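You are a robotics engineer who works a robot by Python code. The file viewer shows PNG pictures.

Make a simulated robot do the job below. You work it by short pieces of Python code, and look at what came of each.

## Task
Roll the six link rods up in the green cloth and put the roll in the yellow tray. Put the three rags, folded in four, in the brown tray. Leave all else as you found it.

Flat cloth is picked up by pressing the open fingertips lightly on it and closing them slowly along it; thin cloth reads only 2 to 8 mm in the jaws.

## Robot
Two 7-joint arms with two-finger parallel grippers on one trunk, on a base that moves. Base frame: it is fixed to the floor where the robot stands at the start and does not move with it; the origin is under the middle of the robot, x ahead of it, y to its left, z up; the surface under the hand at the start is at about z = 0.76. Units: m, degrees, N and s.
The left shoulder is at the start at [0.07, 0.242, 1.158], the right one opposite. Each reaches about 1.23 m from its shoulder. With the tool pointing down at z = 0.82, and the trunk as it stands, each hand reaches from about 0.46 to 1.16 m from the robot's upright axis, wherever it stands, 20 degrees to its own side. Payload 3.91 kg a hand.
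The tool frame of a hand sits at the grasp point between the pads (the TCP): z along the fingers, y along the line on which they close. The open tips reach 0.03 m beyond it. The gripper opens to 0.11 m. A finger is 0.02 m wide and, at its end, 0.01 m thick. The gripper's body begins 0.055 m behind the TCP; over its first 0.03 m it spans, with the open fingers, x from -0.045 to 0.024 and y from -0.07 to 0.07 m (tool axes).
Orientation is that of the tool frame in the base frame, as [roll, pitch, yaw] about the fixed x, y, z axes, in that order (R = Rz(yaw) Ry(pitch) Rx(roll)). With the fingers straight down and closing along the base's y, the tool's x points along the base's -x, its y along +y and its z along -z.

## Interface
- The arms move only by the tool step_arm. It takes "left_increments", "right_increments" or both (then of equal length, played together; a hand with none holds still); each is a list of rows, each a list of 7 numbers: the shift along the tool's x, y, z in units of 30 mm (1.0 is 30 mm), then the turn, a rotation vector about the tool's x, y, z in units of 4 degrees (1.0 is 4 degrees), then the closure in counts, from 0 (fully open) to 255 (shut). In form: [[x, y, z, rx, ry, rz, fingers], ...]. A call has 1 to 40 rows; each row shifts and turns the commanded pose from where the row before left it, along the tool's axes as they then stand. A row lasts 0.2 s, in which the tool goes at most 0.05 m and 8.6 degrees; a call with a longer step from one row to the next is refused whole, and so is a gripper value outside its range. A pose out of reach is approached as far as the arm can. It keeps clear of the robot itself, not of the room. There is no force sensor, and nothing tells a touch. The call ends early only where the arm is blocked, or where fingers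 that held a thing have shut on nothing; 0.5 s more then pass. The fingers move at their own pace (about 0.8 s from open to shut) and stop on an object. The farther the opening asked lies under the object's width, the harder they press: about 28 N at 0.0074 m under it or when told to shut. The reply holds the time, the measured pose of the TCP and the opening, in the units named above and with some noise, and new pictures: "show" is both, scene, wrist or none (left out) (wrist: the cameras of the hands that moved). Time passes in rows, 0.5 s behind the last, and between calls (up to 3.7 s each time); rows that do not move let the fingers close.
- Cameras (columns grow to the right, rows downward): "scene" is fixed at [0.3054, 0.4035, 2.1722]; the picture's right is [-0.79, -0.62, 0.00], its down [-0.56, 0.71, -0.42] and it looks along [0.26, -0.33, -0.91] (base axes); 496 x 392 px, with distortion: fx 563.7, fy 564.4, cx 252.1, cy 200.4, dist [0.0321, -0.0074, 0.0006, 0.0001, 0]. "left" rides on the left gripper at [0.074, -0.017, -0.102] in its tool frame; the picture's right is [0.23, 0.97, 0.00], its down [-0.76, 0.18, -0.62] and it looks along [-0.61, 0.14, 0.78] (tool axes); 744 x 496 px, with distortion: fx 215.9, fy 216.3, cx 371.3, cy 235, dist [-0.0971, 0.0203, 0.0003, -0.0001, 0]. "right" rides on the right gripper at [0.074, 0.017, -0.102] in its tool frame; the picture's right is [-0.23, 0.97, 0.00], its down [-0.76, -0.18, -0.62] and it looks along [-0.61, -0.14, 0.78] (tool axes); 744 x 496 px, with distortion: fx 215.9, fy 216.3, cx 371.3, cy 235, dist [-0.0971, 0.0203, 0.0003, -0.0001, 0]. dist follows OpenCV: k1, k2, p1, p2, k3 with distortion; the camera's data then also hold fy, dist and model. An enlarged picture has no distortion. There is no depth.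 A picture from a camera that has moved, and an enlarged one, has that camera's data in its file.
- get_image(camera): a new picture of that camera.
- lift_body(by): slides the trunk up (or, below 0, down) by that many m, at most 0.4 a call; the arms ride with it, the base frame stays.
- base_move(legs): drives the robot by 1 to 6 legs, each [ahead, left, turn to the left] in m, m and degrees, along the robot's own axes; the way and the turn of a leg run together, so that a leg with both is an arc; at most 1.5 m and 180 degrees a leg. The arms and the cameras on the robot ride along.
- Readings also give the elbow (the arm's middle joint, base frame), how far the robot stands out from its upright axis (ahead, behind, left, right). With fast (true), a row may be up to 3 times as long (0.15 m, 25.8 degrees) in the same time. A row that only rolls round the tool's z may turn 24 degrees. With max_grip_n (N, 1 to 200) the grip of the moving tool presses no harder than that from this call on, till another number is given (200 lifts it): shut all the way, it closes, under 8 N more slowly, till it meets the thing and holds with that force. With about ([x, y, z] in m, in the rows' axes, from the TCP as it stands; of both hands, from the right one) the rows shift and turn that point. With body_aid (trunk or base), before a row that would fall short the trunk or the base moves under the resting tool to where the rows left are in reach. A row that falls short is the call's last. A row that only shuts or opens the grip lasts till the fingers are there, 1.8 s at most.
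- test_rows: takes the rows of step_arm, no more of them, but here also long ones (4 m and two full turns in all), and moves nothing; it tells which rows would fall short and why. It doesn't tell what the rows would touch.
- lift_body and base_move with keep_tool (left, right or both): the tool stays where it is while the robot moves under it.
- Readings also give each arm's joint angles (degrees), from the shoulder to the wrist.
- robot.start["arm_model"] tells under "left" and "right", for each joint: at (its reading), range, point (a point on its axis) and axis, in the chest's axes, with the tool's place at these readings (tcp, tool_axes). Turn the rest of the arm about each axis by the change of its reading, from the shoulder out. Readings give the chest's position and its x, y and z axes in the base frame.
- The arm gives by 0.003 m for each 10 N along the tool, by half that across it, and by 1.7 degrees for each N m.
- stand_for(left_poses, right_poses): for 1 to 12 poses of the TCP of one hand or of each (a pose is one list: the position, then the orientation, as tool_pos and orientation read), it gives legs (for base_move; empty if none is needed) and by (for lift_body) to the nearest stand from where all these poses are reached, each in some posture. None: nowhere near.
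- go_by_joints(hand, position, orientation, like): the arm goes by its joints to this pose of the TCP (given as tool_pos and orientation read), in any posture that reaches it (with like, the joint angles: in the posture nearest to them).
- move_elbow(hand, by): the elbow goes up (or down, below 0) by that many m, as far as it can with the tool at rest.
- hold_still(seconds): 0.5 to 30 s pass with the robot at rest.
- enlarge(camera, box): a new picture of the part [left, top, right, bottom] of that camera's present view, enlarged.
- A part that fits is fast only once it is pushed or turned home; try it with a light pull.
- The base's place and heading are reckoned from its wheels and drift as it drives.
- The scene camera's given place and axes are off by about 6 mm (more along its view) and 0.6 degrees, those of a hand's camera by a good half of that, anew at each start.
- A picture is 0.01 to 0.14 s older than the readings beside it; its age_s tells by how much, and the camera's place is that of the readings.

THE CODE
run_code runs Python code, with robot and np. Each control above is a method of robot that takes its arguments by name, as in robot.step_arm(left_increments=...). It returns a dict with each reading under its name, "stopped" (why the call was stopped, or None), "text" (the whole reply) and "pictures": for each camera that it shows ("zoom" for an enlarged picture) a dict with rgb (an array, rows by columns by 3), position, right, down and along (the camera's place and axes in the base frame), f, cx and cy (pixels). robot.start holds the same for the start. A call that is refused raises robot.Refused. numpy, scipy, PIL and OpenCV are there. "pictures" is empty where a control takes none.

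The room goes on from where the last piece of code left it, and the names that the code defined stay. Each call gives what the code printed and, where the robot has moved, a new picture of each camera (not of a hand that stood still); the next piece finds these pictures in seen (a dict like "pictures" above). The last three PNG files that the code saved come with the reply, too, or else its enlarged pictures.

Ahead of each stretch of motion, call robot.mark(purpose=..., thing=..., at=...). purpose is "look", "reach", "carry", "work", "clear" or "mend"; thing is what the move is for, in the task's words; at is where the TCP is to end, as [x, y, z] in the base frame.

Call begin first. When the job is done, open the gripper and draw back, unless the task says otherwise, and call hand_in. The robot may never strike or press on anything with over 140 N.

Request:
begin()

```text
The code runs in /workdir/runs/start0.
time: 0.0
left_tool_pos: [0.614, 0.4717, 0.9423]
left_orientation: [180.0, -0.1, -180.0]
left_width: 0.11
left_joint angles: [26.8, 63.0, -15.2, 120.5, 74.9, -113.4, 37.1]
left_elbow: [0.217, 0.72, 0.948]
right_tool_pos: [0.5351, -0.0849, 0.9363]
right_orientation: [180.0, -0.1, -179.9]
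right_width: 0.11
right_joint angles: [76.7, 42.6, -79.4, 133.1, 83.5, -97.7, 89.1]
right_elbow: [0.483, -0.582, 1.068]
trunk travel left (down, up): [-0.603, 0.337]
robot x, y, heading: [-0.0014, 0.0021, 0.1]
stands out: [0.68, 0.27, 0.82, 0.66]
chest position: [0.0089, 0.0023, 1.1573]
chest axes: [[1.0, -0.0001, -0.0077], [0.0001, 1.0, -0.002], [0.0077, 0.002, 1.0]]
at 0 s; pictures: scene, right, left
```

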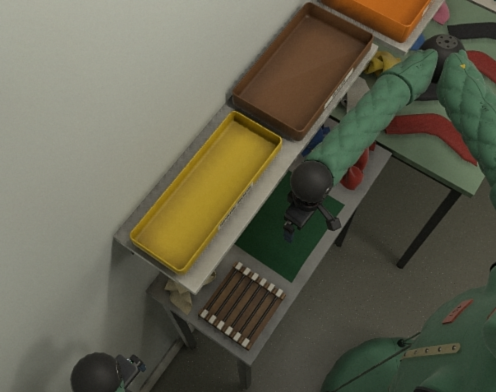

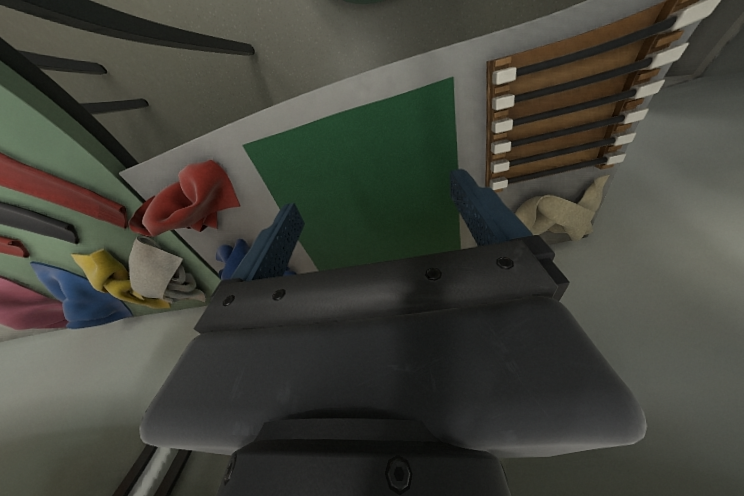

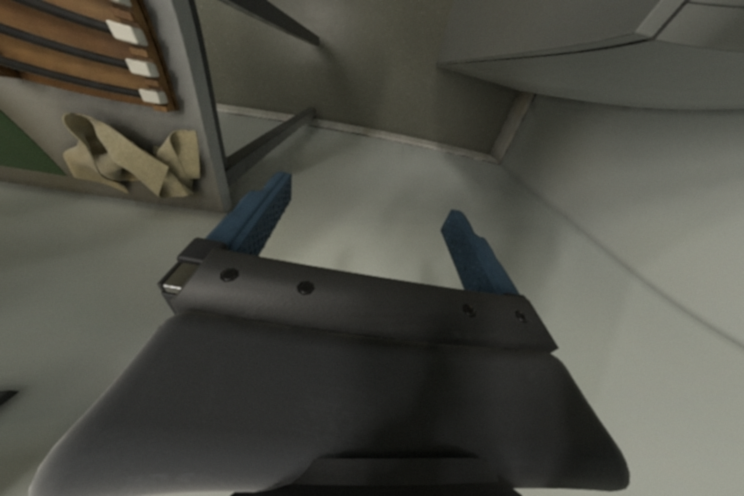

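```python
import json
print(robot.start.keys())
print(robot.start['text'] if 'text' in robot.start else '')
print(json.dumps(robot.start['arm_model'],default=str)[:3000])
for k,v in robot.start['pictures'].items():
    print(k,{a:(b if a!='rgb' else b.shape) for a,b in v.items()})
r=robot.enlarge(camera='scene',box=[130,190,370,380])
r=robot.enlarge(camera='scene',box=[280,0,496,200])
r=robot.enlarge(camera='scene',box=[100,0,400,300])
```

```text
dict_keys(['stopped', 'text', 'time', 'left_tool_pos', 'left_orientation', 'left_width', 'left_joint angles', 'left_elbow', 'right_tool_pos', 'right_orientation', 'right_width', 'right_joint angles', 'right_elbow', 'trunk travel left (down, up)', 'robot x, y, heading', 'stands out', 'chest position', 'chest axes', 'pictures', 'arm_model'])
time: 0.0
left_tool_pos: [0.614, 0.4717, 0.9423]
left_orientation: [180.0, -0.1, -180.0]
left_width: 0.11
left_joint angles: [26.8, 63.0, -15.2, 120.5, 74.9, -113.4, 37.1]
left_elbow: [0.217, 0.72, 0.948]
right_tool_pos: [0.5351, -0.0849, 0.9363]
right_orientation: [180.0, -0.1, -179.9]
right_width: 0.11
right_joint angles: [76.7, 42.6, -79.4, 133.1, 83.5, -97.7, 89.1]
right_elbow: [0.483, -0.582, 1.068]
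trunk travel left (down, up): [-0.603, 0.337]
robot x, y, heading: [-0.0014, 0.0021, 0.1]
stands out: [0.68, 0.27, 0.82, 0.66]
chest position: [0.0089, 0.0023, 1.1573]
chest axes: [[1.0, -0.0001, -0.0077], [0.0001, 1.0, -0.002], [0.0077, 0.002, 1.0]]
{"left": {"at": [26.83, 63.02, -15.25, 120.46, 74.86, -113.42, 37.15], "range": [[-66.0, 170.0], [-23.0, 147.0], [-147.0, 147.0], [2.0, 144.0], [-164.0, 164.0], [-115.0, 115.0], [-172.0, 172.0]], "point": [[0.061, 0.1536, 0.0015], [0.061, 0.2402, 0.0017], [0.0948, 0.3849, -0.0635], [0.2093, 0.7181, -0.2068], [0.3501, 0.6557, -0.1506], [0.5967, 0.4672, -0.0132], [0.5974, 0.4674, -0.0681]], "axis": [[0.0, -1.0, -0.002], [0.8888, -0.0009, 0.4582], [-0.2079, -0.8919, 0.4016], [0.1602, -0.436, -0.8855], [-0.7264, 0.5554, -0.4049], [-0.6033, -0.7974, -0.0115], [-0.0134, -0.0043, 0.9999]], "slides": [false, false, false, false, false, false, false], "tcp": [0.5992, 0.468, -0.2031], "tool_axes": [[-0.9999, -0.0007, -0.0134], [-0.0007, 1.0, 0.0043], [0.0134, 0.0043, -0.9999]]}, "right": {"at": [76.71, 42.59, -79.39, 133.14, 83.5, -97.67, 89.09], "range": [[-66.0, 170.0], [-23.0, 147.0], [-147.0, 147.0], [2.0, 144.0], [-164.0, 164.0], [-115.0, 115.0], [-172.0, 172.0]], "point": [[0.061, -0.1581, 0.0009], [0.061, -0.2448, 0.0007], [0.1775, -0.3545, -0.026], [0.4748, -0.5837, -0.0873], [0.5137, -0.4254, -0.0691], [0.5178, -0.0892, -0.0226], [0.5186, -0.089, -0.0776]], "axis": [[0.0, -1.0, -0.002], [-0.2224, 0.0019, -0.975], [0.7178, -0.6764, -0.165], [0.0972, -0.1374, 0.9857], [0.0121, 0.9905, 0.1369], [0.9998, -0.0142, 0.0143], [0.0143, 0.0033, -0.9999]], "slides": [false, false, false, false, false, false, false], "tcp": [0.5205, -0.0886, -0.2126], "tool_axes": [[-0.9999, -0.0017, -0.0143], [-0.0017, 1.0, 0.0032], [0.0143, 0.0033, -0.9999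]]}}
scene {'position': array([0.3054, 0.4035, 2.1722]), 'right': array([-0.7862, -0.618 ,  0.    ]), 'down': array([-0.5618,  0.7147, -0.4166]), 'along': array([ 0.2574, -0.3275, -0.9091]), 'f': 563.7, 'cx': 252.1, 'cy': 200.4, 'fy': 564.4, 'dist': array([ 0.0321, -0.0074,  0.0006,  0.0001,  0.    ]), 'model': 'radial', 'age_s': 0.116, 'rgb': (392, 496, 3)}
right {'position': array([ 0.4607, -0.0686,  1.0395]), 'right': array([2.258e-01, 9.742e-01, 5.000e-04]), 'down': array([ 0.7627, -0.1772,  0.622 ]), 'along': array([ 0.606 , -0.1401, -0.783 ]), 'f': 215.9, 'cx': 371.3, 'cy': 235.0, 'fy': 216.3, 'dist': array([-0.0971,  0.0203,  0.0003, -0.0001,  0.    ]), 'model': 'radial', 'age_s': 0.028, 'rgb': (496, 744, 3)}
left {'position': array([0.5404, 0.4532, 1.0452]), 'right': array([-0.2276,  0.9737,  0.0021]), 'down': array([0.7628, 0.177 , 0.6219]), 'along': array([ 0.6052,  0.1431, -0.7831]), 'f': 215.9, 'cx': 371.3, 'cy': 235.0, 'fy': 216.3, 'dist': array([-0.0971,  0.0203,  0.0003, -0.0001,  0.    ]), 'model': 'radial', 'age_s': 0.05, 'rgb': (496, 744, 3)}
at 0 s; pictures: 002_zoom.png, 003_zoom.png, 004_zoom.png
```

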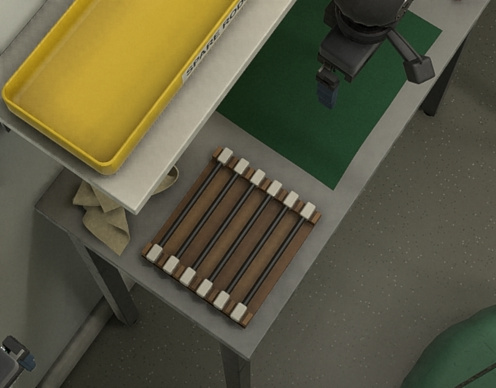

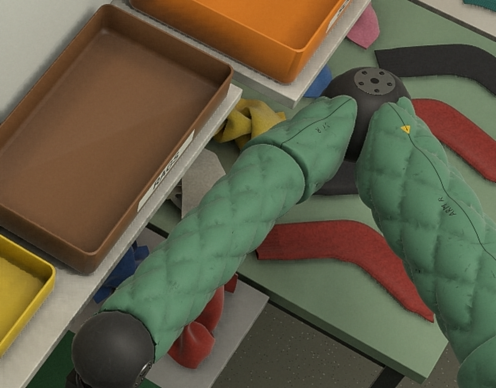

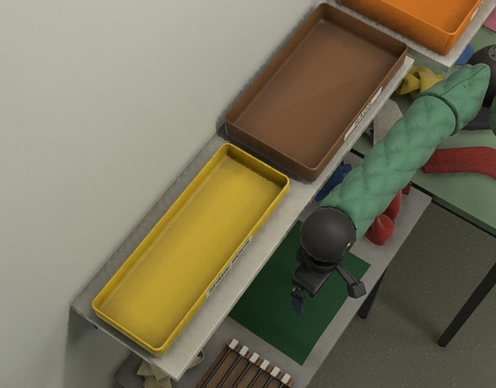

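```python
r=robot.enlarge(camera='right',box=[460,0,744,260])
r=robot.enlarge(camera='right',box=[0,100,320,360])
r=robot.enlarge(camera='left',box=[0,0,300,240])
```

```text
at 0 s; pictures: 005_zoom.png, 006_zoom.png, 007_zoom.png
```

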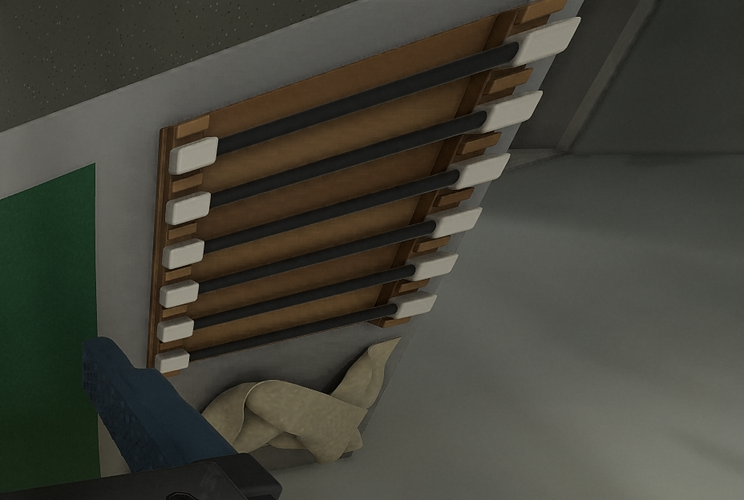

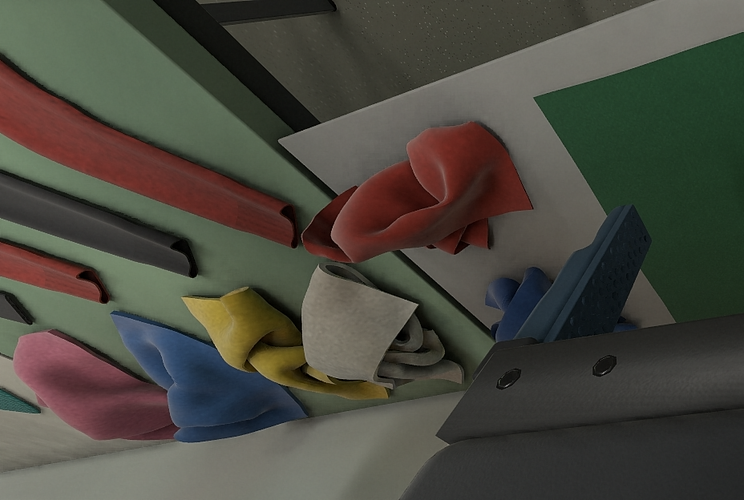

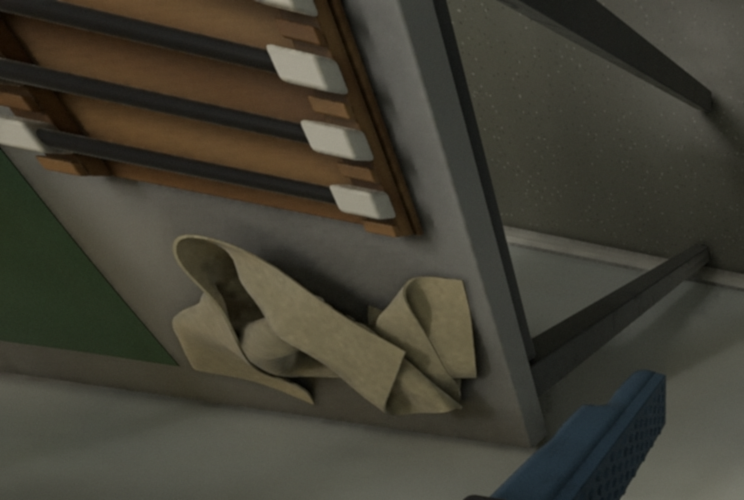

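```python
import cv2
from PIL import Image
from scipy.spatial.transform import Rotation as Rot
np.set_printoptions(precision=4,suppress=True,linewidth=160)
def Kof(p): return np.array([[p['f'],0,p['cx']],[0,p.get('fy',p['f']),p['cy']],[0,0,1.]])
def Dof(p): return np.array(p['dist'],float) if 'dist' in p and p['dist'] is not None else np.zeros(5)
def Rc(p): return np.stack([p['right'],p['down'],p['along']],1)
def ray(p,uv):
    uv=np.array(uv,float).reshape(-1,1,2)
    n=cv2.undistortPointsIter(uv,Kof(p),Dof(p),None,None,(cv2.TERM_CRITERIA_COUNT|cv2.TERM_CRITERIA_EPS,100,1e-9)).reshape(-1,2)
    d=np.c_[n,np.ones(len(n))]@Rc(p).T
    return d/np.linalg.norm(d,axis=1,keepdims=True)
def onz(p,uv,z=0.76):
    d=ray(p,uv); o=np.array(p['position'])
    t=(z-o[2])/d[:,2]
    return o+d*t[:,None]
def proj(p,X):
    X=np.array(X,float).reshape(-1,3)
    c=(X-np.array(p['position']))@Rc(p)
    uv,_=cv2.projectPoints(c,np.zeros(3),np.zeros(3),Kof(p),Dof(p))
    return uv.reshape(-1,2)
def tri(*pairs):
    A=np.zeros((3,3));b=np.zeros(3);L=[]
    for p,uv in pairs:
        d=ray(p,uv)[0];o=np.array(p['position']);M=np.eye(3)-np.outer(d,d);A+=M;b+=M@o;L.append((M,o))
    X=np.linalg.solve(A,b)
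    return X,[round(float(np.linalg.norm(M@(X-o))),4) for M,o in L]
def ortho(p,x0,x1,y0,y1,z=0.76,res=0.001,grid=0.05,name=None,gain=1.0):
    # picture up = +x, picture left = +y
    xs=np.arange(x1,x0,-res); ys=np.arange(y1,y0,-res)
    X,Y=np.meshgrid(xs,ys,indexing='ij')
    P=np.stack([X,Y,np.full_like(X,z)],-1).reshape(-1,3)
    c=(P-np.array(p['position']))@Rc(p)
    xn=c[:,0]/c[:,2];yn=c[:,1]/c[:,2];k=Dof(p);r2=xn*xn+yn*yn
    f=1+k[0]*r2+k[1]*r2*r2+k[4]*r2**3
    u=(xn*f+2*k[2]*xn*yn+k[3]*(r2+2*xn*xn))*p['f']+p['cx'];v=(yn*f+k[2]*(r2+2*yn*yn)+2*k[3]*xn*yn)*p.get('fy',p['f'])+p['cy']
    bad=(c[:,2]<=0.01)|(r2>6); u[bad]=-10
    im=cv2.remap(np.ascontiguousarray(p['rgb']),u.reshape(X.shape).astype(np.float32),v.reshape(X.shape).astype(np.float32),cv2.INTER_CUBIC)
    im=np.clip(im.astype(float)*gain,0,255).astype(np.uint8)
    if grid:
        ov=im.copy()
        for gx in np.arange(np.ceil(x0/grid-1e-6)*grid,x1,grid):
            r=int(round((x1-gx)/res));cv2.line(ov,(0,r),(im.shape[1],r),(255,255,255),1)
        for gy in np.arange(np.ceil(y0/grid-1e-6)*grid,y1,grid):
            r=int(round((y1-gy)/res));cv2.line(ov,(r,0),(r,im.shape[0]),(255,255,255),1)
        im=cv2.addWeighted(ov,0.25,im,0.75,0)
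        for gx in np.arange(np.ceil(x0/grid-1e-6)*grid,x1,grid):
            r=int(round((x1-gx)/res));cv2.putText(im,'%.2f'%gx,(2,r-2),0,0.4,(255,255,0),1)
        for gy in np.arange(np.ceil(y0/grid-1e-6)*grid,y1,grid):
            r=int(round((y1-gy)/res));cv2.putText(im,'%.2f'%gy,(r+2,12),0,0.4,(0,255,255),1)
    if name: Image.fromarray(im).save(name)
    return im
S0=robot.start['pictures']
print('green R',onz(S0['right'],[[243,145],[454,77],[461,247]]))
print('green S',onz(S0['scene'],[[292,281],[344,205],[235,245]]))
print('table R',onz(S0['right'],[[120,173]]))
print('table S',onz(S0['scene'],[[250,364],[391,153],[147,291]]))
print('table L',onz(S0['left'],[[229,211]]))
ortho(S0['right'],0.3,0.9,-0.65,0.45,name='a.png',gain=1.4)
ortho(S0['scene'],0.3,0.9,-0.65,0.45,name='b.png',gain=1.4)
ortho(S0['left'],0.3,0.9,-0.65,0.45,name='c.png',gain=1.4)
```

```text
green R [[ 0.4953 -0.2464  0.76  ]
 [ 0.4834  0.0189  0.76  ]
 [ 0.739   0.0292  0.76  ]]
green S [[ 0.4828  0.0109  0.76  ]
 [ 0.4985 -0.2502  0.76  ]
 [ 0.6605  0.0253  0.76  ]]
table R [[ 0.4792 -0.4536  0.76  ]]
table S [[ 0.4398  0.2407  0.76  ]
 [ 0.485  -0.4679  0.76  ]
 [ 0.7594  0.2616  0.76  ]]
table L [[0.7646 0.2709 0.76  ]]
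at 0 s; pictures: a.png, b.png, c.png
```

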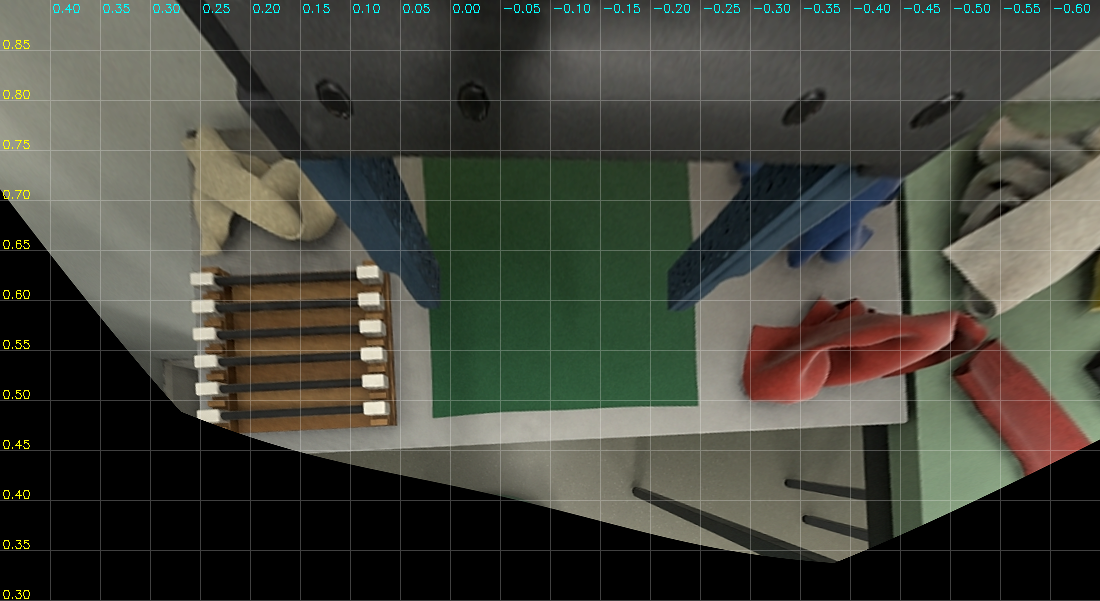

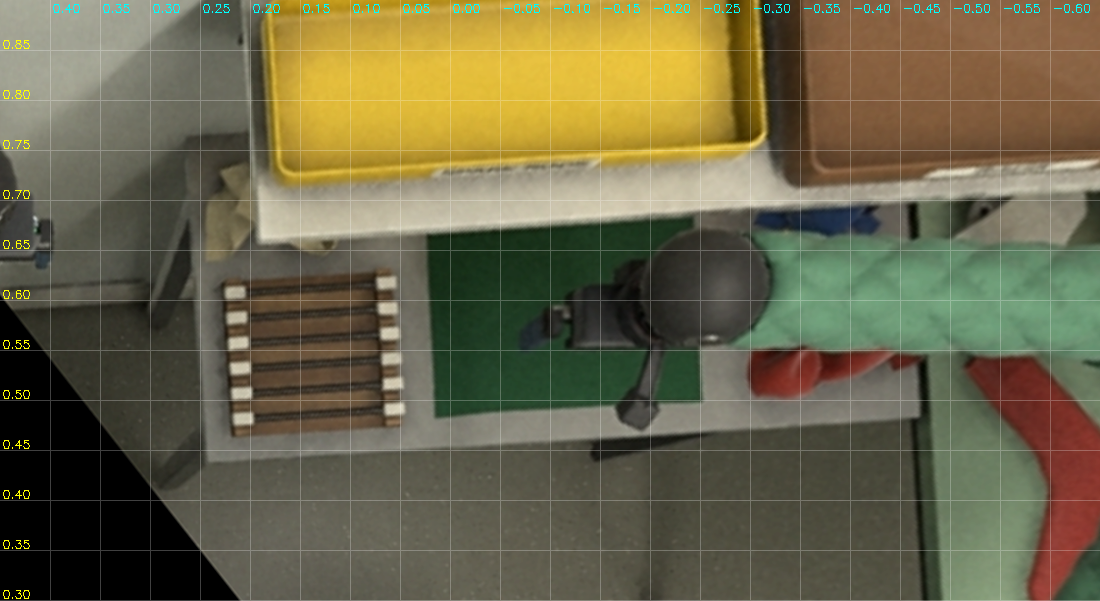

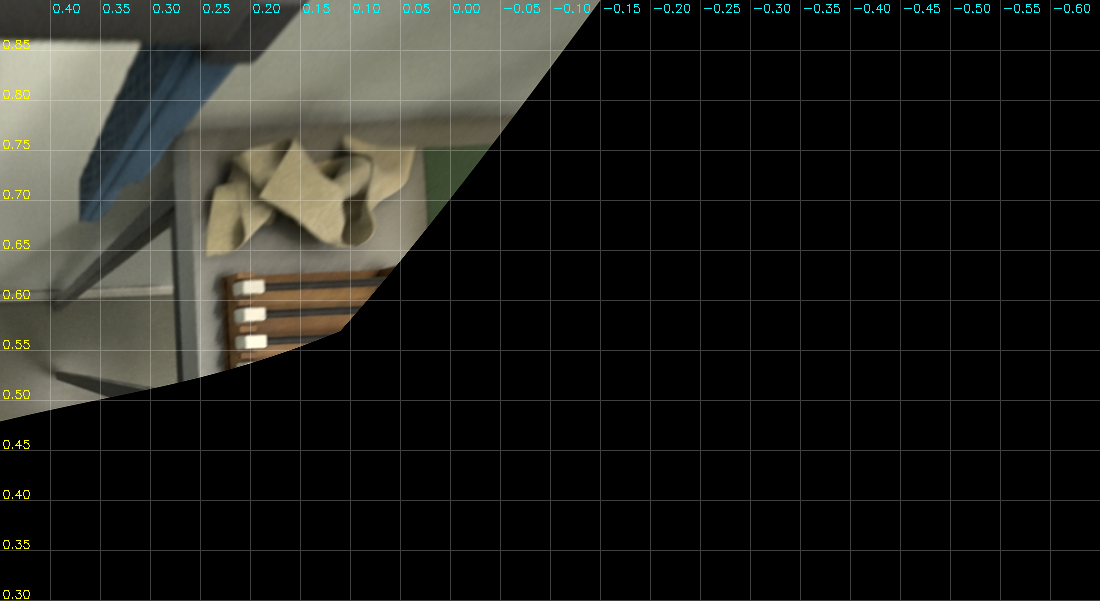

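```python
L=S0['left'];Sc=S0['scene'];R_=S0['right']
print('skirting floor L',onz(L,[[218,106],[320,120],[497,157]],0.0))
print('skirting top L',onz(L,[[218,111],[320,126],[497,163]],0.08))
z1=robot.enlarge(camera='scene',box=[100,200,220,320])['pictures']['zoom']
z2=robot.enlarge(camera='scene',box=[200,70,340,190])['pictures']['zoom']
z3=robot.enlarge(camera='scene',box=[280,0,440,130])['pictures']['zoom']
print({a:(b if a!='rgb' else b.shape) for a,b in z1.items()})
for z in [1.0,1.1,1.15,1.2,1.25,1.3,1.35]:
    print(z,onz(Sc,[[114,237],[197,293],[379,47],[226,102]],z)[:,:2].round(3).tolist())
```

```text
skirting floor L [[ 0.793  -0.1815  0.    ]
 [ 0.7648  0.2736  0.    ]
 [ 0.7237  1.1418  0.    ]]
skirting top L [[ 0.7933 -0.136   0.08  ]
 [ 0.7711  0.2898  0.08  ]
 [ 0.735   1.1049  0.08  ]]
{'position': array([0.3054, 0.4035, 2.1722]), 'right': array([-0.7862, -0.618 ,  0.    ]), 'down': array([-0.5618,  0.7147, -0.4166]), 'along': array([ 0.2574, -0.3275, -0.9091]), 'f': 1827.4, 'cx': 545.8, 'cy': 1.2, 'age_s': 0.116, 'rgb': (388, 496, 3)}
1.0 [[0.823, 0.24], [0.596, 0.223], [0.649, -0.568], [0.854, -0.19]]
1.1 [[0.779, 0.254], [0.571, 0.239], [0.619, -0.485], [0.807, -0.139]]
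1.15 [[0.757, 0.261], [0.559, 0.247], [0.605, -0.443], [0.784, -0.114]]
1.2 [[0.735, 0.268], [0.546, 0.254], [0.59, -0.402], [0.761, -0.089]]
1.25 [[0.713, 0.275], [0.534, 0.262], [0.576, -0.361], [0.737, -0.063]]
1.3 [[0.69, 0.282], [0.521, 0.27], [0.561, -0.319], [0.714, -0.038]]
1.35 [[0.668, 0.289], [0.509, 0.277], [0.546, -0.278], [0.69, -0.013]]
at 0 s; pictures: 008_zoom.png, 009_zoom.png, 010_zoom.png
```

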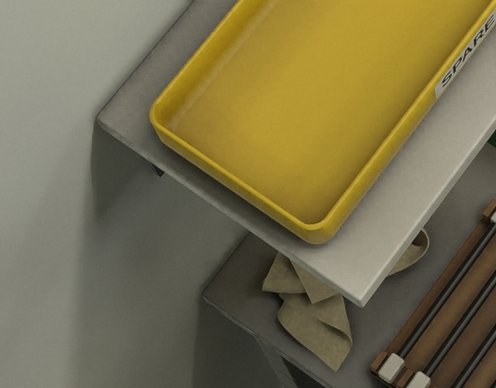

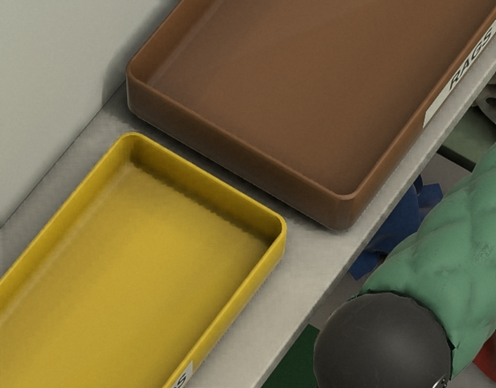

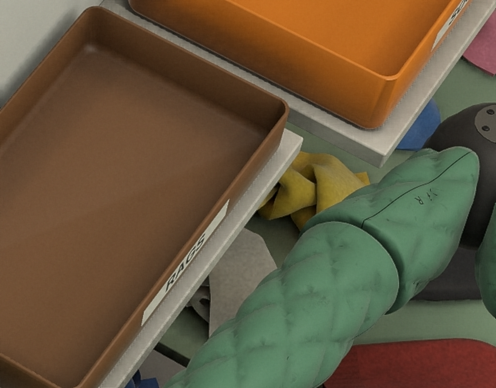

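```python
def zoom(cam,box):
    return robot.enlarge(camera=cam,box=[int(b) for b in box])['pictures']['zoom']
zs=zoom('scene',[195,255,295,355])
zr=zoom('right',[470,50,590,200])
zl=zoom('left',[60,0,210,125])
for z in (zs,zr,zl): print({a:(b if a!='rgb' else b.shape) for a,b in z.items()})
```

```text
{'position': array([0.3054, 0.4035, 2.1722]), 'right': array([-0.7862, -0.618 ,  0.    ]), 'down': array([-0.5618,  0.7147, -0.4166]), 'along': array([ 0.2574, -0.3275, -0.9091]), 'f': 2198.0, 'cx': 275.6, 'cy': -212.4, 'age_s': 0.116, 'rgb': (388, 496, 3)}
{'position': array([ 0.4607, -0.0686,  1.0395]), 'right': array([0.2258, 0.9742, 0.0005]), 'down': array([ 0.7627, -0.1772,  0.622 ]), 'along': array([ 0.606 , -0.1401, -0.783 ]), 'f': 622.9, 'cx': -131.0, 'cy': 603.5, 'age_s': 0.028, 'rgb': (500, 744, 3)}
{'position': array([0.5404, 0.4532, 1.0452]), 'right': array([-0.2276,  0.9737,  0.0021]), 'down': array([0.7628, 0.177 , 0.6219]), 'along': array([ 0.6052,  0.1431, -0.7831]), 'f': 735.4, 'cx': 1264.2, 'cy': 904.6, 'age_s': 0.05, 'rgb': (500, 744, 3)}
at 0 s; pictures: 011_zoom.png, 012_zoom.png, 013_zoom.png
```

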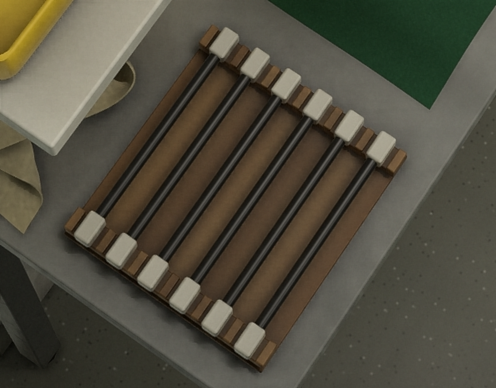

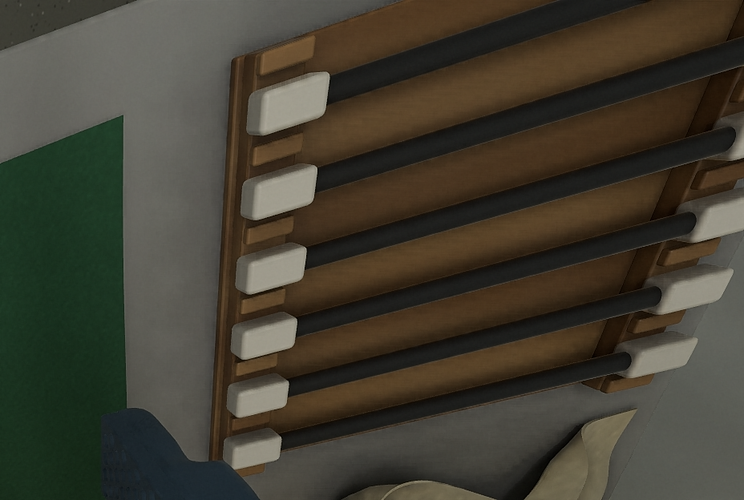

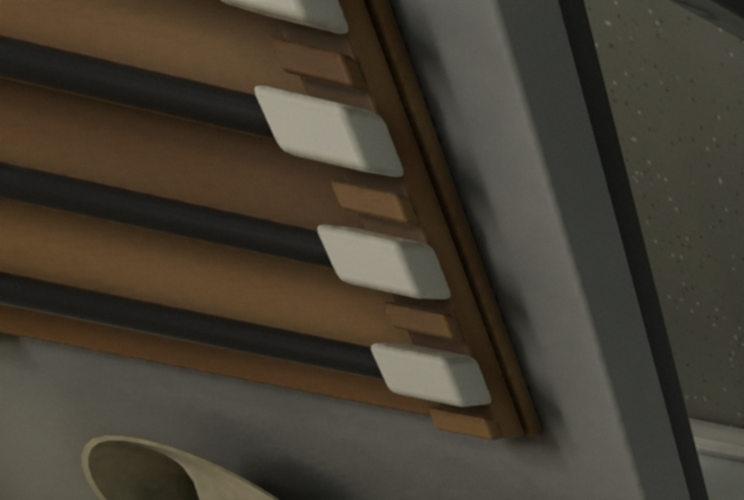

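```python
print(tri((zr,[668,349]),(zl,[417,367])))
print(tri((zr,[701,282]),(zl,[366,252])))
print(tri((zr,[668,349]),(zl,[417,367]),(zs,[90,228])))
# table heights: beige rag corner and the rack corner
print('green far-left corner L', onz(S0['left'],[[63,176]]))
for z in (0.78,0.785,0.79):
    print(z,'right ends',onz(zr,[[296,100],[285,189],[277,266],[270,334],[263,392],[257,445]],z)[:,:2].round(4).tolist())
    print(z,'scene right ends',onz(zs,[[382,147],[350,126],[318,105],[287,84],[255,63],[224,42]],z)[:,:2].round(4).tolist())
    print(z,'scene left ends',onz(zs,[[250,339],[217,316],[185,294],[153,271],[121,249],[90,228]],z)[:,:2].round(4).tolist())
    print(z,'L left ends',onz(zl,[[308,121],[366,252],[417,367]],z)[:,:2].round(4).tolist())
print('block top corners',onz(zr,[[261,87],[329,70],[326,113],[258,133]],0.785))
print('rod width',onz(zr,[[450,110],[450,140]],0.779))
AM=robot.start['arm_model']
def fk(hand,q,chest=None,axes=None):
    m=AM[hand]; T=np.eye(4); pts=[]
    for i in range(7):
        a=np.array(m['axis'][i]);a=a/np.linalg.norm(a);p=np.array(m['point'][i])
        pts.append((T@np.r_[p,1])[:3])
        Rr=Rot.from_rotvec(a*np.radians(q[i]-m['at'][i])).as_matrix()
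        Ti=np.eye(4);Ti[:3,:3]=Rr;Ti[:3,3]=p-Rr@p;T=T@Ti
    tcp=(T@np.r_[m['tcp'],1])[:3];Rt=T[:3,:3]@np.array(m['tool_axes']).T
    C=np.array(chest if chest is not None else robot.start['chest position']);A=np.array(axes if axes is not None else robot.start['chest axes']).T
    return C+A@tcp,A@Rt,np.array([C+A@p for p in pts])
for h in ('left','right'):
    p,Rm,pts=fk(h,AM[h]['at']);print(p,Rm.round(3).tolist());print(pts)
```

```text
(array([0.6046, 0.2214, 0.7854]), [0.0007, 0.0007])
(array([0.5798, 0.2199, 0.7855]), [0.0007, 0.0007])
(array([0.6031, 0.2201, 0.7854]), [0.0008, 0.0024, 0.0029])
green far-left corner L [[0.755  0.0216 0.76  ]]
0.78 right ends [[0.4898, 0.0669], [0.5148, 0.0677], [0.5397, 0.0691], [0.5647, 0.0705], [0.5886, 0.0714], [0.6131, 0.0725]]
0.78 scene right ends [[0.487, 0.0608], [0.5118, 0.0625], [0.5368, 0.0642], [0.5615, 0.0655], [0.5869, 0.0673], [0.612, 0.0686]]
0.78 scene left ends [[0.4779, 0.2098], [0.5031, 0.2115], [0.5275, 0.2132], [0.5526, 0.2145], [0.5775, 0.2163], [0.6017, 0.2182]]
0.78 L left ends [[0.5566, 0.2131], [0.5813, 0.2146], [0.6066, 0.2163]]
0.785 right ends [[0.4893, 0.0642], [0.5137, 0.0651], [0.5381, 0.0664], [0.5627, 0.0678], [0.5861, 0.0687], [0.6102, 0.0698]]
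0.785 scene right ends [[0.4864, 0.062], [0.5111, 0.0637], [0.536, 0.0654], [0.5606, 0.0667], [0.5859, 0.0685], [0.6109, 0.0698]]
0.785 scene left ends [[0.4773, 0.2105], [0.5024, 0.2122], [0.5267, 0.2139], [0.5517, 0.2152], [0.5765, 0.217], [0.6006, 0.2189]]
0.785 L left ends [[0.5563, 0.2176], [0.5805, 0.2191], [0.6054, 0.2207]]
0.79 right ends [[0.4887, 0.0616], [0.5127, 0.0624], [0.5366, 0.0638], [0.5607, 0.0651], [0.5837, 0.066], [0.6072, 0.0671]]
0.79 scene right ends [[0.4857, 0.0633], [0.5103, 0.0649], [0.5351, 0.0666], [0.5597, 0.068], [0.5849, 0.0697], [0.6098, 0.071]]
0.79 scene left ends [[0.4767, 0.2112], [0.5017, 0.2128], [0.5259, 0.2146], [0.5508, 0.2159], [0.5755, 0.2176], [0.5995, 0.2195]]
0.79 L left ends [[0.556, 0.2221], [0.5798, 0.2236], [0.6041, 0.2252]]
block top corners [[0.4834 0.0529 0.785 ]
 [0.4838 0.0729 0.785 ]
 [0.4949 0.0742 0.785 ]
 [0.4954 0.0537 0.785 ]]
rod width [[0.5041 0.1171 0.779 ]
 [0.5128 0.1197 0.779 ]]
[0.6066 0.4698 0.9487] [[-1.0, -0.001, 0.006], [-0.001, 1.0, 0.002], [-0.006, 0.002, -1.0]]
[[0.0699 0.1559 1.158 ]
 [0.0699 0.2425 1.158 ]
 [0.1032 0.3871 1.0923]
 [0.2167 0.72   0.9475]
 [0.3579 0.6577 1.0027]
 [0.6055 0.4694 1.1386]
 [0.6058 0.4695 1.0837]]
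[ 0.5278 -0.0868  0.9409] [[-1.0, -0.002, 0.007], [-0.002, 1.0, 0.001], [-0.007, 0.001, -1.0]]
[[ 0.0699 -0.1558  1.158 ]
 [ 0.0699 -0.2425  1.158 ]
 [ 0.1862 -0.3523  1.1306]
 [ 0.483  -0.5816  1.0675]
 [ 0.522  -0.4233  1.0851]
 [ 0.5265 -0.087   1.1309]
 [ 0.5269 -0.0869  1.0759]]
at 0 s; pictures: none, as the robot has not moved
```

```python
from scipy.interpolate import PchipInterpolator
def eul(o): return Rot.from_euler('xyz',o,degrees=True).as_matrix()
def toeul(Rm): return Rot.from_matrix(Rm).as_euler('xyz',degrees=True)
def Rx(a): return Rot.from_euler('x',a,degrees=True).as_matrix()
def Ry(a): return Rot.from_euler('y',a,degrees=True).as_matrix()
def Rz(a): return Rot.from_euler('z',a,degrees=True).as_matrix()
R0=np.diag([-1.,1,-1])
TY=3.2
def cnt(w): return float(np.clip(255*(1-w/0.11),0,255))
last=dict(robot.start)
cmd={h:dict(p=np.array(last[h+'_tool_pos']),R=eul(last[h+'_orientation']),w=0.11) for h in ('left','right')}
def W(p=None,R=None,w=None,n=None,v=0.04): return dict(p=None if p is None else np.array(p,float),R=R,w=w,n=n,v=v)
def fill(h,wps):
    c=cmd[h];out=[dict(p=c['p'],R=c['R'],w=c['w'],n=0)]
    for a in wps:
        q=out[-1];b=dict(p=q['p'] if a['p'] is None else a['p'],R=q['R'] if a['R'] is None else a['R'],w=q['w'] if a['w'] is None else a['w'])
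        d=np.linalg.norm(b['p']-q['p']);ang=np.degrees(Rot.from_matrix(q['R'].T@b['R']).magnitude())
        b['n']=a['n'] if a['n'] else max(1,int(np.ceil(max(d/a['v'],ang/6.5)-1e-9)))
        out.append(b)
    return out
def sample(k):
    t=np.cumsum([a['n'] for a in k]).astype(float);ts=np.arange(1,t[-1]+1)
    P=np.array([a['p'] for a in k])
    Ps=PchipInterpolator(t,P,axis=0)(ts) if len(k)>2 else np.array([P[0]+(P[1]-P[0])*s/t[-1] for s in ts])
    Rs=[];ws=[]
    for s in ts:
        i=int(np.searchsorted(t,s-1e-9));f=(s-t[i-1])/(t[i]-t[i-1])
        Rs.append(k[i-1]['R']@Rot.from_rotvec(f*Rot.from_matrix(k[i-1]['R'].T@k[i]['R']).as_rotvec()).as_matrix())
        ws.append(k[i-1]['w']+f*(k[i]['w']-k[i-1]['w']))
    return list(zip(Ps,Rs,ws))
def torows(h,S):
    p,Rm=cmd[h]['p'],cmd[h]['R'];rows=[]
    for q,Rq,w in S:
        rows.append([float(x) for x in np.r_[Rm.T@(q-p)/0.03,np.degrees(Rot.from_matrix(Rm.T@Rq).as_rotvec())/4,cnt(w)]]);p,Rm=q,Rq
    return rows
def plan(left=None,right=None):
    K={h:fill(h,w) for h,w in (('left',left),('right',right)) if w}
    if len(K)==2 and len(K['left'])==len(K['right']):
        for a,b in zip(K['left'],K['right']): a['n']=b['n']=max(a['n'],b['n'])
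    for it in range(30):
        S={h:sample(k) for h,k in K.items()};bad=set()
        for h in S:
            rows=np.array(torows(h,S[h]));t=np.cumsum([a['n'] for a in K[h]])
            for j,r in enumerate(rows):
                if np.linalg.norm(r[:3])*0.03>0.0495 or np.linalg.norm(r[3:6])*4>8.5: bad.add((h,int(np.searchsorted(t,j+1))))
        if not bad: break
        if len(K)==2 and len(K['left'])==len(K['right']):
            for i in set(i for _,i in bad):
                for h in K: K[h][i]['n']+=1
        else:
            for h,i in bad: K[h][i]['n']+=1
    n=max(len(s) for s in S.values())
    for h in S: S[h]+= [S[h][-1]]*(n-len(S[h]))
    return S
def test(left=None,right=None):
    S=plan(left,right);n=len(next(iter(S.values())));st=max(1,int(np.ceil(n/40)))
    r=robot.test_rows(**{h+'_increments':torows(h,(s[::-1][::st])[::-1]) for h,s in S.items()})
    print(n,'rows:',r['text']);return r
def status(r):
    for h in ('left','right'):
        if h+'_tool_pos' in r:
            e=np.array(r[h+'_tool_pos'])-cmd[h]['p'];ea=np.degrees(Rot.from_matrix(cmd[h]['R'].T@eul(r[h+'_orientation'])).magnitude())
            print(h,r[h+'_tool_pos'],'err mm',(e*1000).round(1),'deg %.1f'%ea,'w',r[h+'_width'],'elbow',r[h+'_elbow'],'q',r[h+'_joint angles'])
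    print('t',r['time'],'stopped',r['stopped'],'chest',r.get('chest position'))
def sync(h,r=None):
    r=r or last;cmd[h]['p']=np.array(r[h+'_tool_pos']);cmd[h]['R']=eul(r[h+'_orientation'])
class Stop(Exception): pass
def go(left=None,right=None,quiet=False,**kw):
    global last
    S=plan(left,right);n=len(next(iter(S.values())))
    for i in range(0,n,40):
        r=robot.step_arm(**{h+'_increments':torows(h,s[i:i+40]) for h,s in S.items()},**kw)
        for h,s in S.items():
            q=s[i:i+40][-1];cmd[h]=dict(p=q[0],R=q[1],w=q[2])
        last={**last,**r}
        if r['stopped']:
            print(r['text'])
            for h in S: sync(h)
            raise Stop(r['stopped'])
    if not quiet: status(r)
    return r
RR=Rz(90+TY)@R0   # right hand, jaws along table depth, camera on the right
RL=Rz(-90+TY)@R0
ex=Rz(TY)@np.array([1.,0,0]);ey=Rz(TY)@np.array([0,1.,0]);ez=np.array([0,0,1.])
r=test(right=[W([0.5,0.0,0.86],Rz(50)@R0),W([0.484,0.141,0.83],RR),W([0.484,0.141,0.80]),W([0.607,0.146,0.80]),W([0.58,-0.115,0.8])])
print(r.keys())
def tilt(a): return Rz(TY)@Ry(a)@Rz(-TY)   # a>0: wrist goes towards the wall
r=test(right=[W([0.51,-0.19,0.8],RR),W([0.58,-0.19,0.8],tilt(-30)@RR),W([0.58,-0.19,0.81],tilt(60)@RR)],left=[W([0.5,0.3,0.85],RL),W([0.5,-0.04,0.8],RL),W([0.58,-0.04,0.8],tilt(-30)@RL),W([0.58,-0.04,0.81],tilt(60)@RL)])
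def onwall(p,uv,off=0.0):
    d=ray(p,uv);o=np.array(p['position']);p0=np.array([0.768,0.27,0])-off*ex
    return o+d*(((p0-o)@ex)/(d@ex))[:,None]
print(onwall(S0['left'],[[18,393],[2,400]]),onwall(S0['right'],[[145,448],[190,452],[125,490]]))
```

```text
29 rows: every row is in reach
dict_keys(['stopped', 'text', 'every row is in reach', 'pictures'])
43 rows: every row is in reach
[[0.7692 0.2483 1.0032]
 [0.7694 0.2452 1.0059]] [[ 0.8116 -0.5092  1.012 ]
 [ 0.8064 -0.4167  1.0176]
 [ 0.8108 -0.4949  1.0471]]
at 0 s; pictures: scene
```

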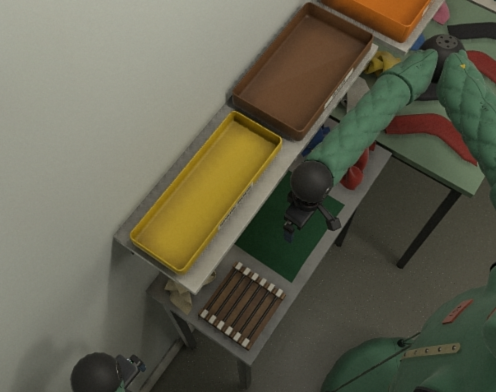

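```python
rods=[np.array([0.4845,0.1405,0.779])+ex*0.0247*i for i in range(6)]
robot.mark(purpose='reach',thing='link rod',at=[0.4845,0.1405,0.80])
r=go(right=[W([0.505,0.03,0.87],Rz(50)@R0,0.06),W([rods[0][0],rods[0][1],0.835],RR,0.016)])
P1=robot.get_image(camera='right')['pictures']['right']
z=zoom('right',[290,120,490,280])
```

```text
left [0.6141, 0.4716, 0.9424] err mm [ 0.1 -0.1  0.1] deg 0.1 w 0.11 elbow [0.218, 0.719, 0.947] q [27.1, 62.9, -15.4, 120.6, 74.9, -113.7, 37.4]
right [0.4843, 0.1402, 0.8344] err mm [-0.2 -0.3 -0.6] deg 0.2 w 0.016 elbow [0.584, -0.352, 1.026] q [75.8, 15.6, -93.0, 122.0, 74.3, -91.6, 13.6]
t 3.6 stopped None chest [0.0094, 0.0046, 1.1573]
at 4 s; pictures: scene, right, 019_zoom.png
```

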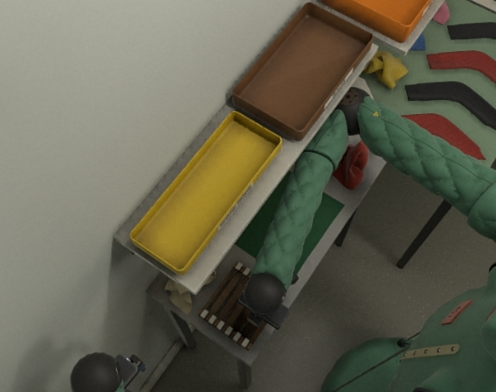

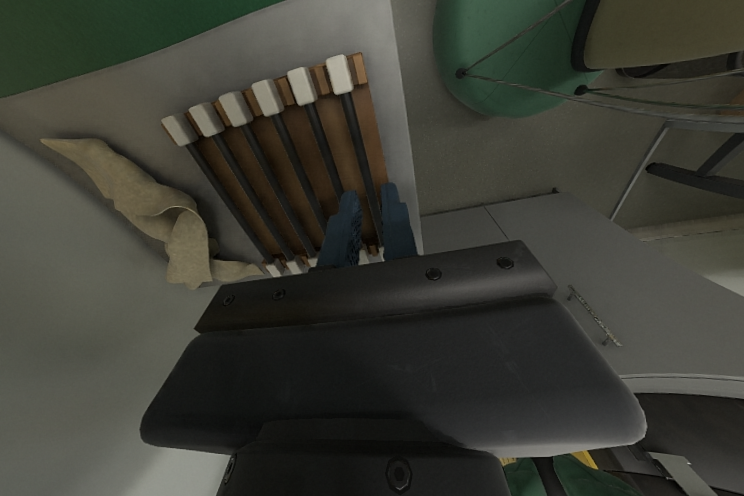

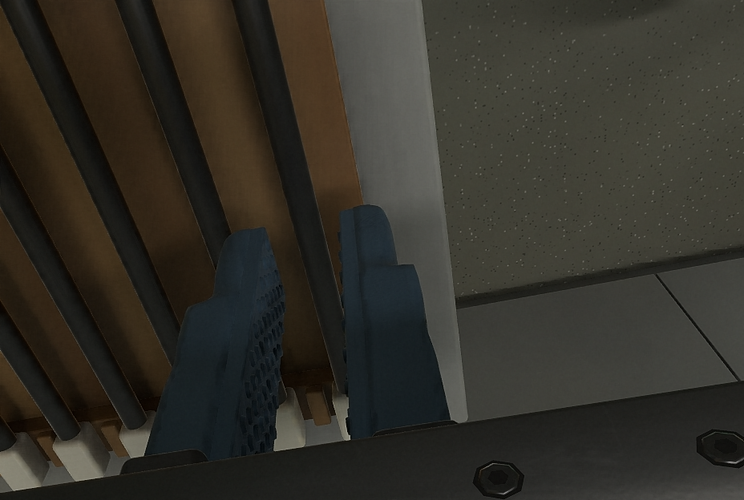

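```python
def toolpts(h,pts,r=None):
    r=r or last
    return np.array(r[h+'_tool_pos'])+np.array(pts)@eul(r[h+'_orientation']).T
def draw(p,X,name,col=(255,0,0),gain=1.5,lines=False):
    im=np.clip(p['rgb'].astype(float)*gain,0,255).astype(np.uint8).copy()
    uv=proj(p,X)
    for u in uv:
        if np.all(np.abs(u)<5000): cv2.circle(im,(int(round(u[0])),int(round(u[1]))),2,col,-1)
    Image.fromarray(im).save(name);return uv
tips=toolpts('right',[[sx*0.01,sy*y,0.03] for sx in (1,-1) for sy in (1,-1) for y in (0.008,0.018)])
X=np.vstack([tips]+[[c+ey*s for s in np.linspace(-0.08,0.08,9)] for c in rods])
print(draw(z,X,'a.png')[:8])
z2=zoom('right',[150,40,400,200])
draw(z2,np.vstack([[c+ey*s for s in np.linspace(-0.06,0.06,7)]+[c-ey*0.075+ez*0.0063] for c in rods]),'b.png')
zs2=zoom('scene',[105,220,215,305])
Image.fromarray(zs2['rgb']).save('c.png')
```

```text
[[334.1468 218.9533]
 [377.9857 209.5918]
 [265.7518 233.5586]
 [224.0597 242.4617]
 [350.9196 292.2572]
 [391.4872 284.2907]
 [287.5049 304.7103]
 [248.7747 312.316 ]]
at 4 s; pictures: a.png, b.png, c.png
```

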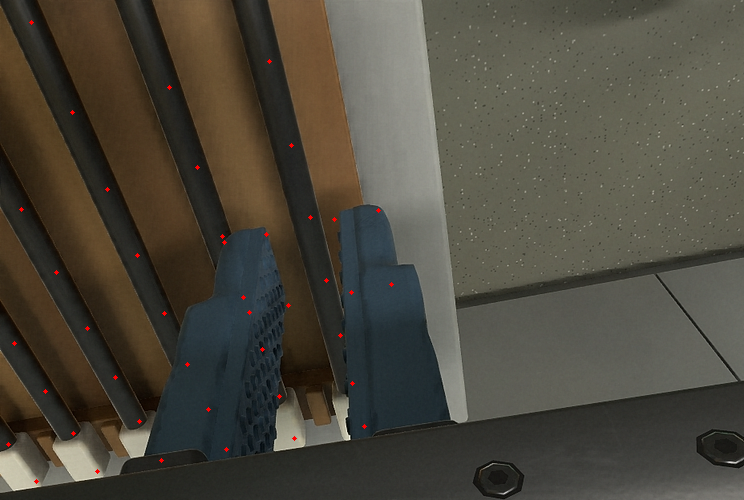

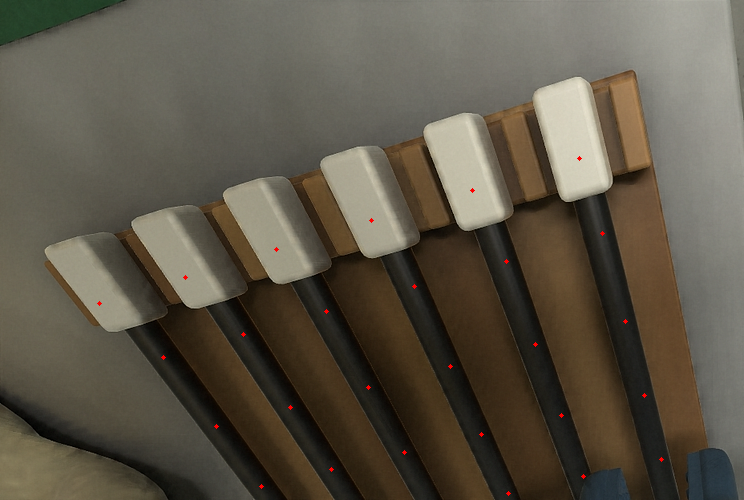

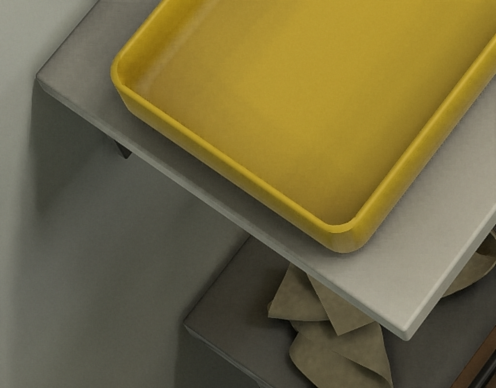

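```python
def fkj(hand,q,C,A):
    m=AM[hand]; T=np.eye(4); pts=[];axs=[]
    for i in range(7):
        a=np.array(m['axis'][i]);a=a/np.linalg.norm(a);p=np.array(m['point'][i])
        pts.append((T@np.r_[p,1])[:3]);axs.append(T[:3,:3]@a)
        Rr=Rot.from_rotvec(a*np.radians(q[i]-m['at'][i])).as_matrix()
        Ti=np.eye(4);Ti[:3,:3]=Rr;Ti[:3,3]=p-Rr@p;T=T@Ti
    tcp=C+A@(T@np.r_[m['tcp'],1])[:3];Rt=A@T[:3,:3]@np.array(m['tool_axes']).T
    pts=C+np.array(pts)@A.T;axs=np.array(axs)@A.T
    J=np.vstack([np.cross(axs,tcp-pts).T,axs.T])
    return tcp,Rt,pts,J
def follow(hand,S,q=None,r=None,dC=(0,0,0)):
    r=r or last
    q=np.array(r[hand+'_joint angles'] if q is None else q,float);C=np.array(r['chest position'])+np.array(dC);A=np.array(r['chest axes']).T
    lim=np.array(AM[hand]['range']);out=[]
    for p,Rm,w in S:
        for it in range(25):
            t,Rt,pts,J=fkj(hand,q,C,A)
            e=np.r_[p-t,Rot.from_matrix(Rm@Rt.T).as_rotvec()]
            if np.linalg.norm(e)<3e-4: break
            e=e*min(1,0.08/np.linalg.norm(e));free=np.ones(7,bool)
            for k in range(3):
                Jf=J*free;dq=np.degrees(Jf.T@np.linalg.solve(Jf@Jf.T+1e-5*np.eye(6),e))
                hit=((q+dq<lim[:,0]+1)&(dq<0))|((q+dq>lim[:,1]-1)&(dq>0))
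                if not (hit&free).any(): break
                free&=~hit
            q=q+dq
        out.append((q.copy(),pts[3],pts[5],np.linalg.norm(e)))
    return out
SH=dict(u0=np.array([0.563,0.245,0])@ex,v0=np.array([0.6,-1.4,0])@ey,v1=np.array([0.563,0.25,0])@ey,z0=1.105,z1=1.19)
def shelfdist(P):
    P=np.atleast_2d(P);u=P@ex;v=P@ey;z=P[:,2]
    du=np.maximum(SH['u0']-u,0);dv=np.maximum(np.maximum(SH['v0']-v,v-SH['v1']),0);dz=np.maximum(np.maximum(SH['z0']-z,z-SH['z1']),0)
    return np.sqrt(du**2+dv**2+dz**2)
def check(left=None,right=None,every=4,dC=(0,0,0)):
    S=plan(left,right)
    for h,s in S.items():
        o=follow(h,s,dC=dC);cl=[]
        for (q,el,wr,e) in o:
            cl.append(min((shelfdist(el+np.linspace(0,1,12)[:,None]*(wr-el))-np.linspace(0.06,0.047,12))))
        print(h,'rows',len(s),'min shelf clearance %.3f at row %d'%(min(cl),int(np.argmin(cl))))
        for i in sorted(set(list(range(0,len(o),every))+[len(o)-1])):
            q,el,wr,e=o[i];print('  ',i,s[i][0].round(3),'el',el.round(3),'wr',wr.round(3),'q',q.round(0),'e %.3f cl %.3f'%(e,cl[i]))
# check the follower against the first move
sv=cmd['right'].copy();cmd['right']=dict(p=np.array(robot.start['right_tool_pos']),R=R0,w=0.11)
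S=plan(right=[W([0.505,0.03,0.87],Rz(50)@R0,0.06),W([rods[0][0],rods[0][1],0.835],RR,0.016)])['right']
print(follow('right',S,r=robot.start)[-1]);cmd['right']=sv
check(right=[W([0.484,0.14,0.80]),W([0.484,0.14,0.84]),W([0.575,-0.108,0.82]),W([0.607,0.146,0.84]),W([0.607,0.146,0.80])])
```

```text
(array([ 76.0176,  15.3406, -93.4119, 120.7322,  74.7794, -90.8332,  12.4876]), array([ 0.5849, -0.3499,  1.0275]), array([0.4844, 0.1405, 1.025 ]), np.float64(2.638287405642777e-05))
right rows 19 min shelf clearance -0.002 at row 17
   0 [0.484 0.14  0.8  ] el [ 0.579 -0.351  1.006] wr [0.484 0.14  0.99 ] q [ 74.  16. -95. 120.  72. -90.  12.] e 0.000 cl 0.041
   4 [0.509 0.062 0.834] el [ 0.561 -0.436  1.035] wr [0.509 0.062 1.024] q [ 76.  25. -93. 125.  75. -90.   7.] e 0.000 cl 0.021
   8 [ 0.567 -0.097  0.821] el [ 0.475 -0.587  1.06 ] wr [ 0.567 -0.097  1.011] q [ 77.  44. -94. 126.  75. -85. -10.] e 0.000 cl 0.043
   12 [ 0.592 -0.028  0.826] el [ 0.522 -0.522  1.055] wr [ 0.592 -0.028  1.016] q [ 77.  35. -93. 121.  76. -87.  -7.] e 0.000 cl 0.024
   16 [0.606 0.135 0.839] el [ 0.586 -0.365  1.047] wr [0.606 0.135 1.029] q [ 78.  17. -91. 109.  77. -89.  -1.] e 0.000 cl -0.001
   18 [0.607 0.146 0.8  ] el [ 0.584 -0.353  1.026] wr [0.607 0.146 0.99 ] q [ 76.  16. -93. 107.  75. -87.  -2.] e 0.000 cl 0.020
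at 4 s; pictures: none, as the robot has not moved
```

```python
rods=[np.array([0.4843,0.139,0.779])+ex*0.02475*i for i in range(6)]
robot.mark(purpose='reach',thing='link rod',at=[0.4843,0.139,0.802])
r=robot.move_elbow(hand='right',by=-0.06);last={**last,**r};status(r)
ZG=0.802
r=go(right=[W([rods[0][0],rods[0][1],ZG],n=3),W(w=0.0,n=1)],max_grip_n=15)
z=zoom('right',[290,120,490,280])
```

```text
left [0.6139, 0.4722, 0.9423] err mm [-0.1  0.5  0. ] deg 0.1 w 0.11 elbow [0.218, 0.719, 0.947] q [27.0, 62.9, -15.4, 120.6, 74.9, -113.6, 37.3]
right [0.4844, 0.1406, 0.8343] err mm [-0.1  0.1 -0.7] deg 0.3 w 0.016 elbow [0.57, -0.353, 0.981] q [70.3, 15.7, -88.2, 122.1, 71.4, -96.6, 11.8]
t 4.7 stopped None chest [0.0093, 0.0047, 1.1577]
left [0.6141, 0.4719, 0.9422] err mm [ 0.1  0.2 -0.1] deg 0.1 w 0.11 elbow [0.218, 0.719, 0.947] q [27.0, 62.9, -15.4, 120.5, 74.9, -113.6, 37.3]
right [0.4835, 0.1381, 0.8025] err mm [-0.8 -0.9  0.5] deg 0.2 w 0.0066 elbow [0.563, -0.358, 0.965] q [68.5, 16.2, -90.2, 121.2, 68.7, -95.1, 11.0]
t 7.2 stopped None chest [0.0093, 0.0045, 1.1577]
at 7 s; pictures: scene, right, 025_zoom.png
```

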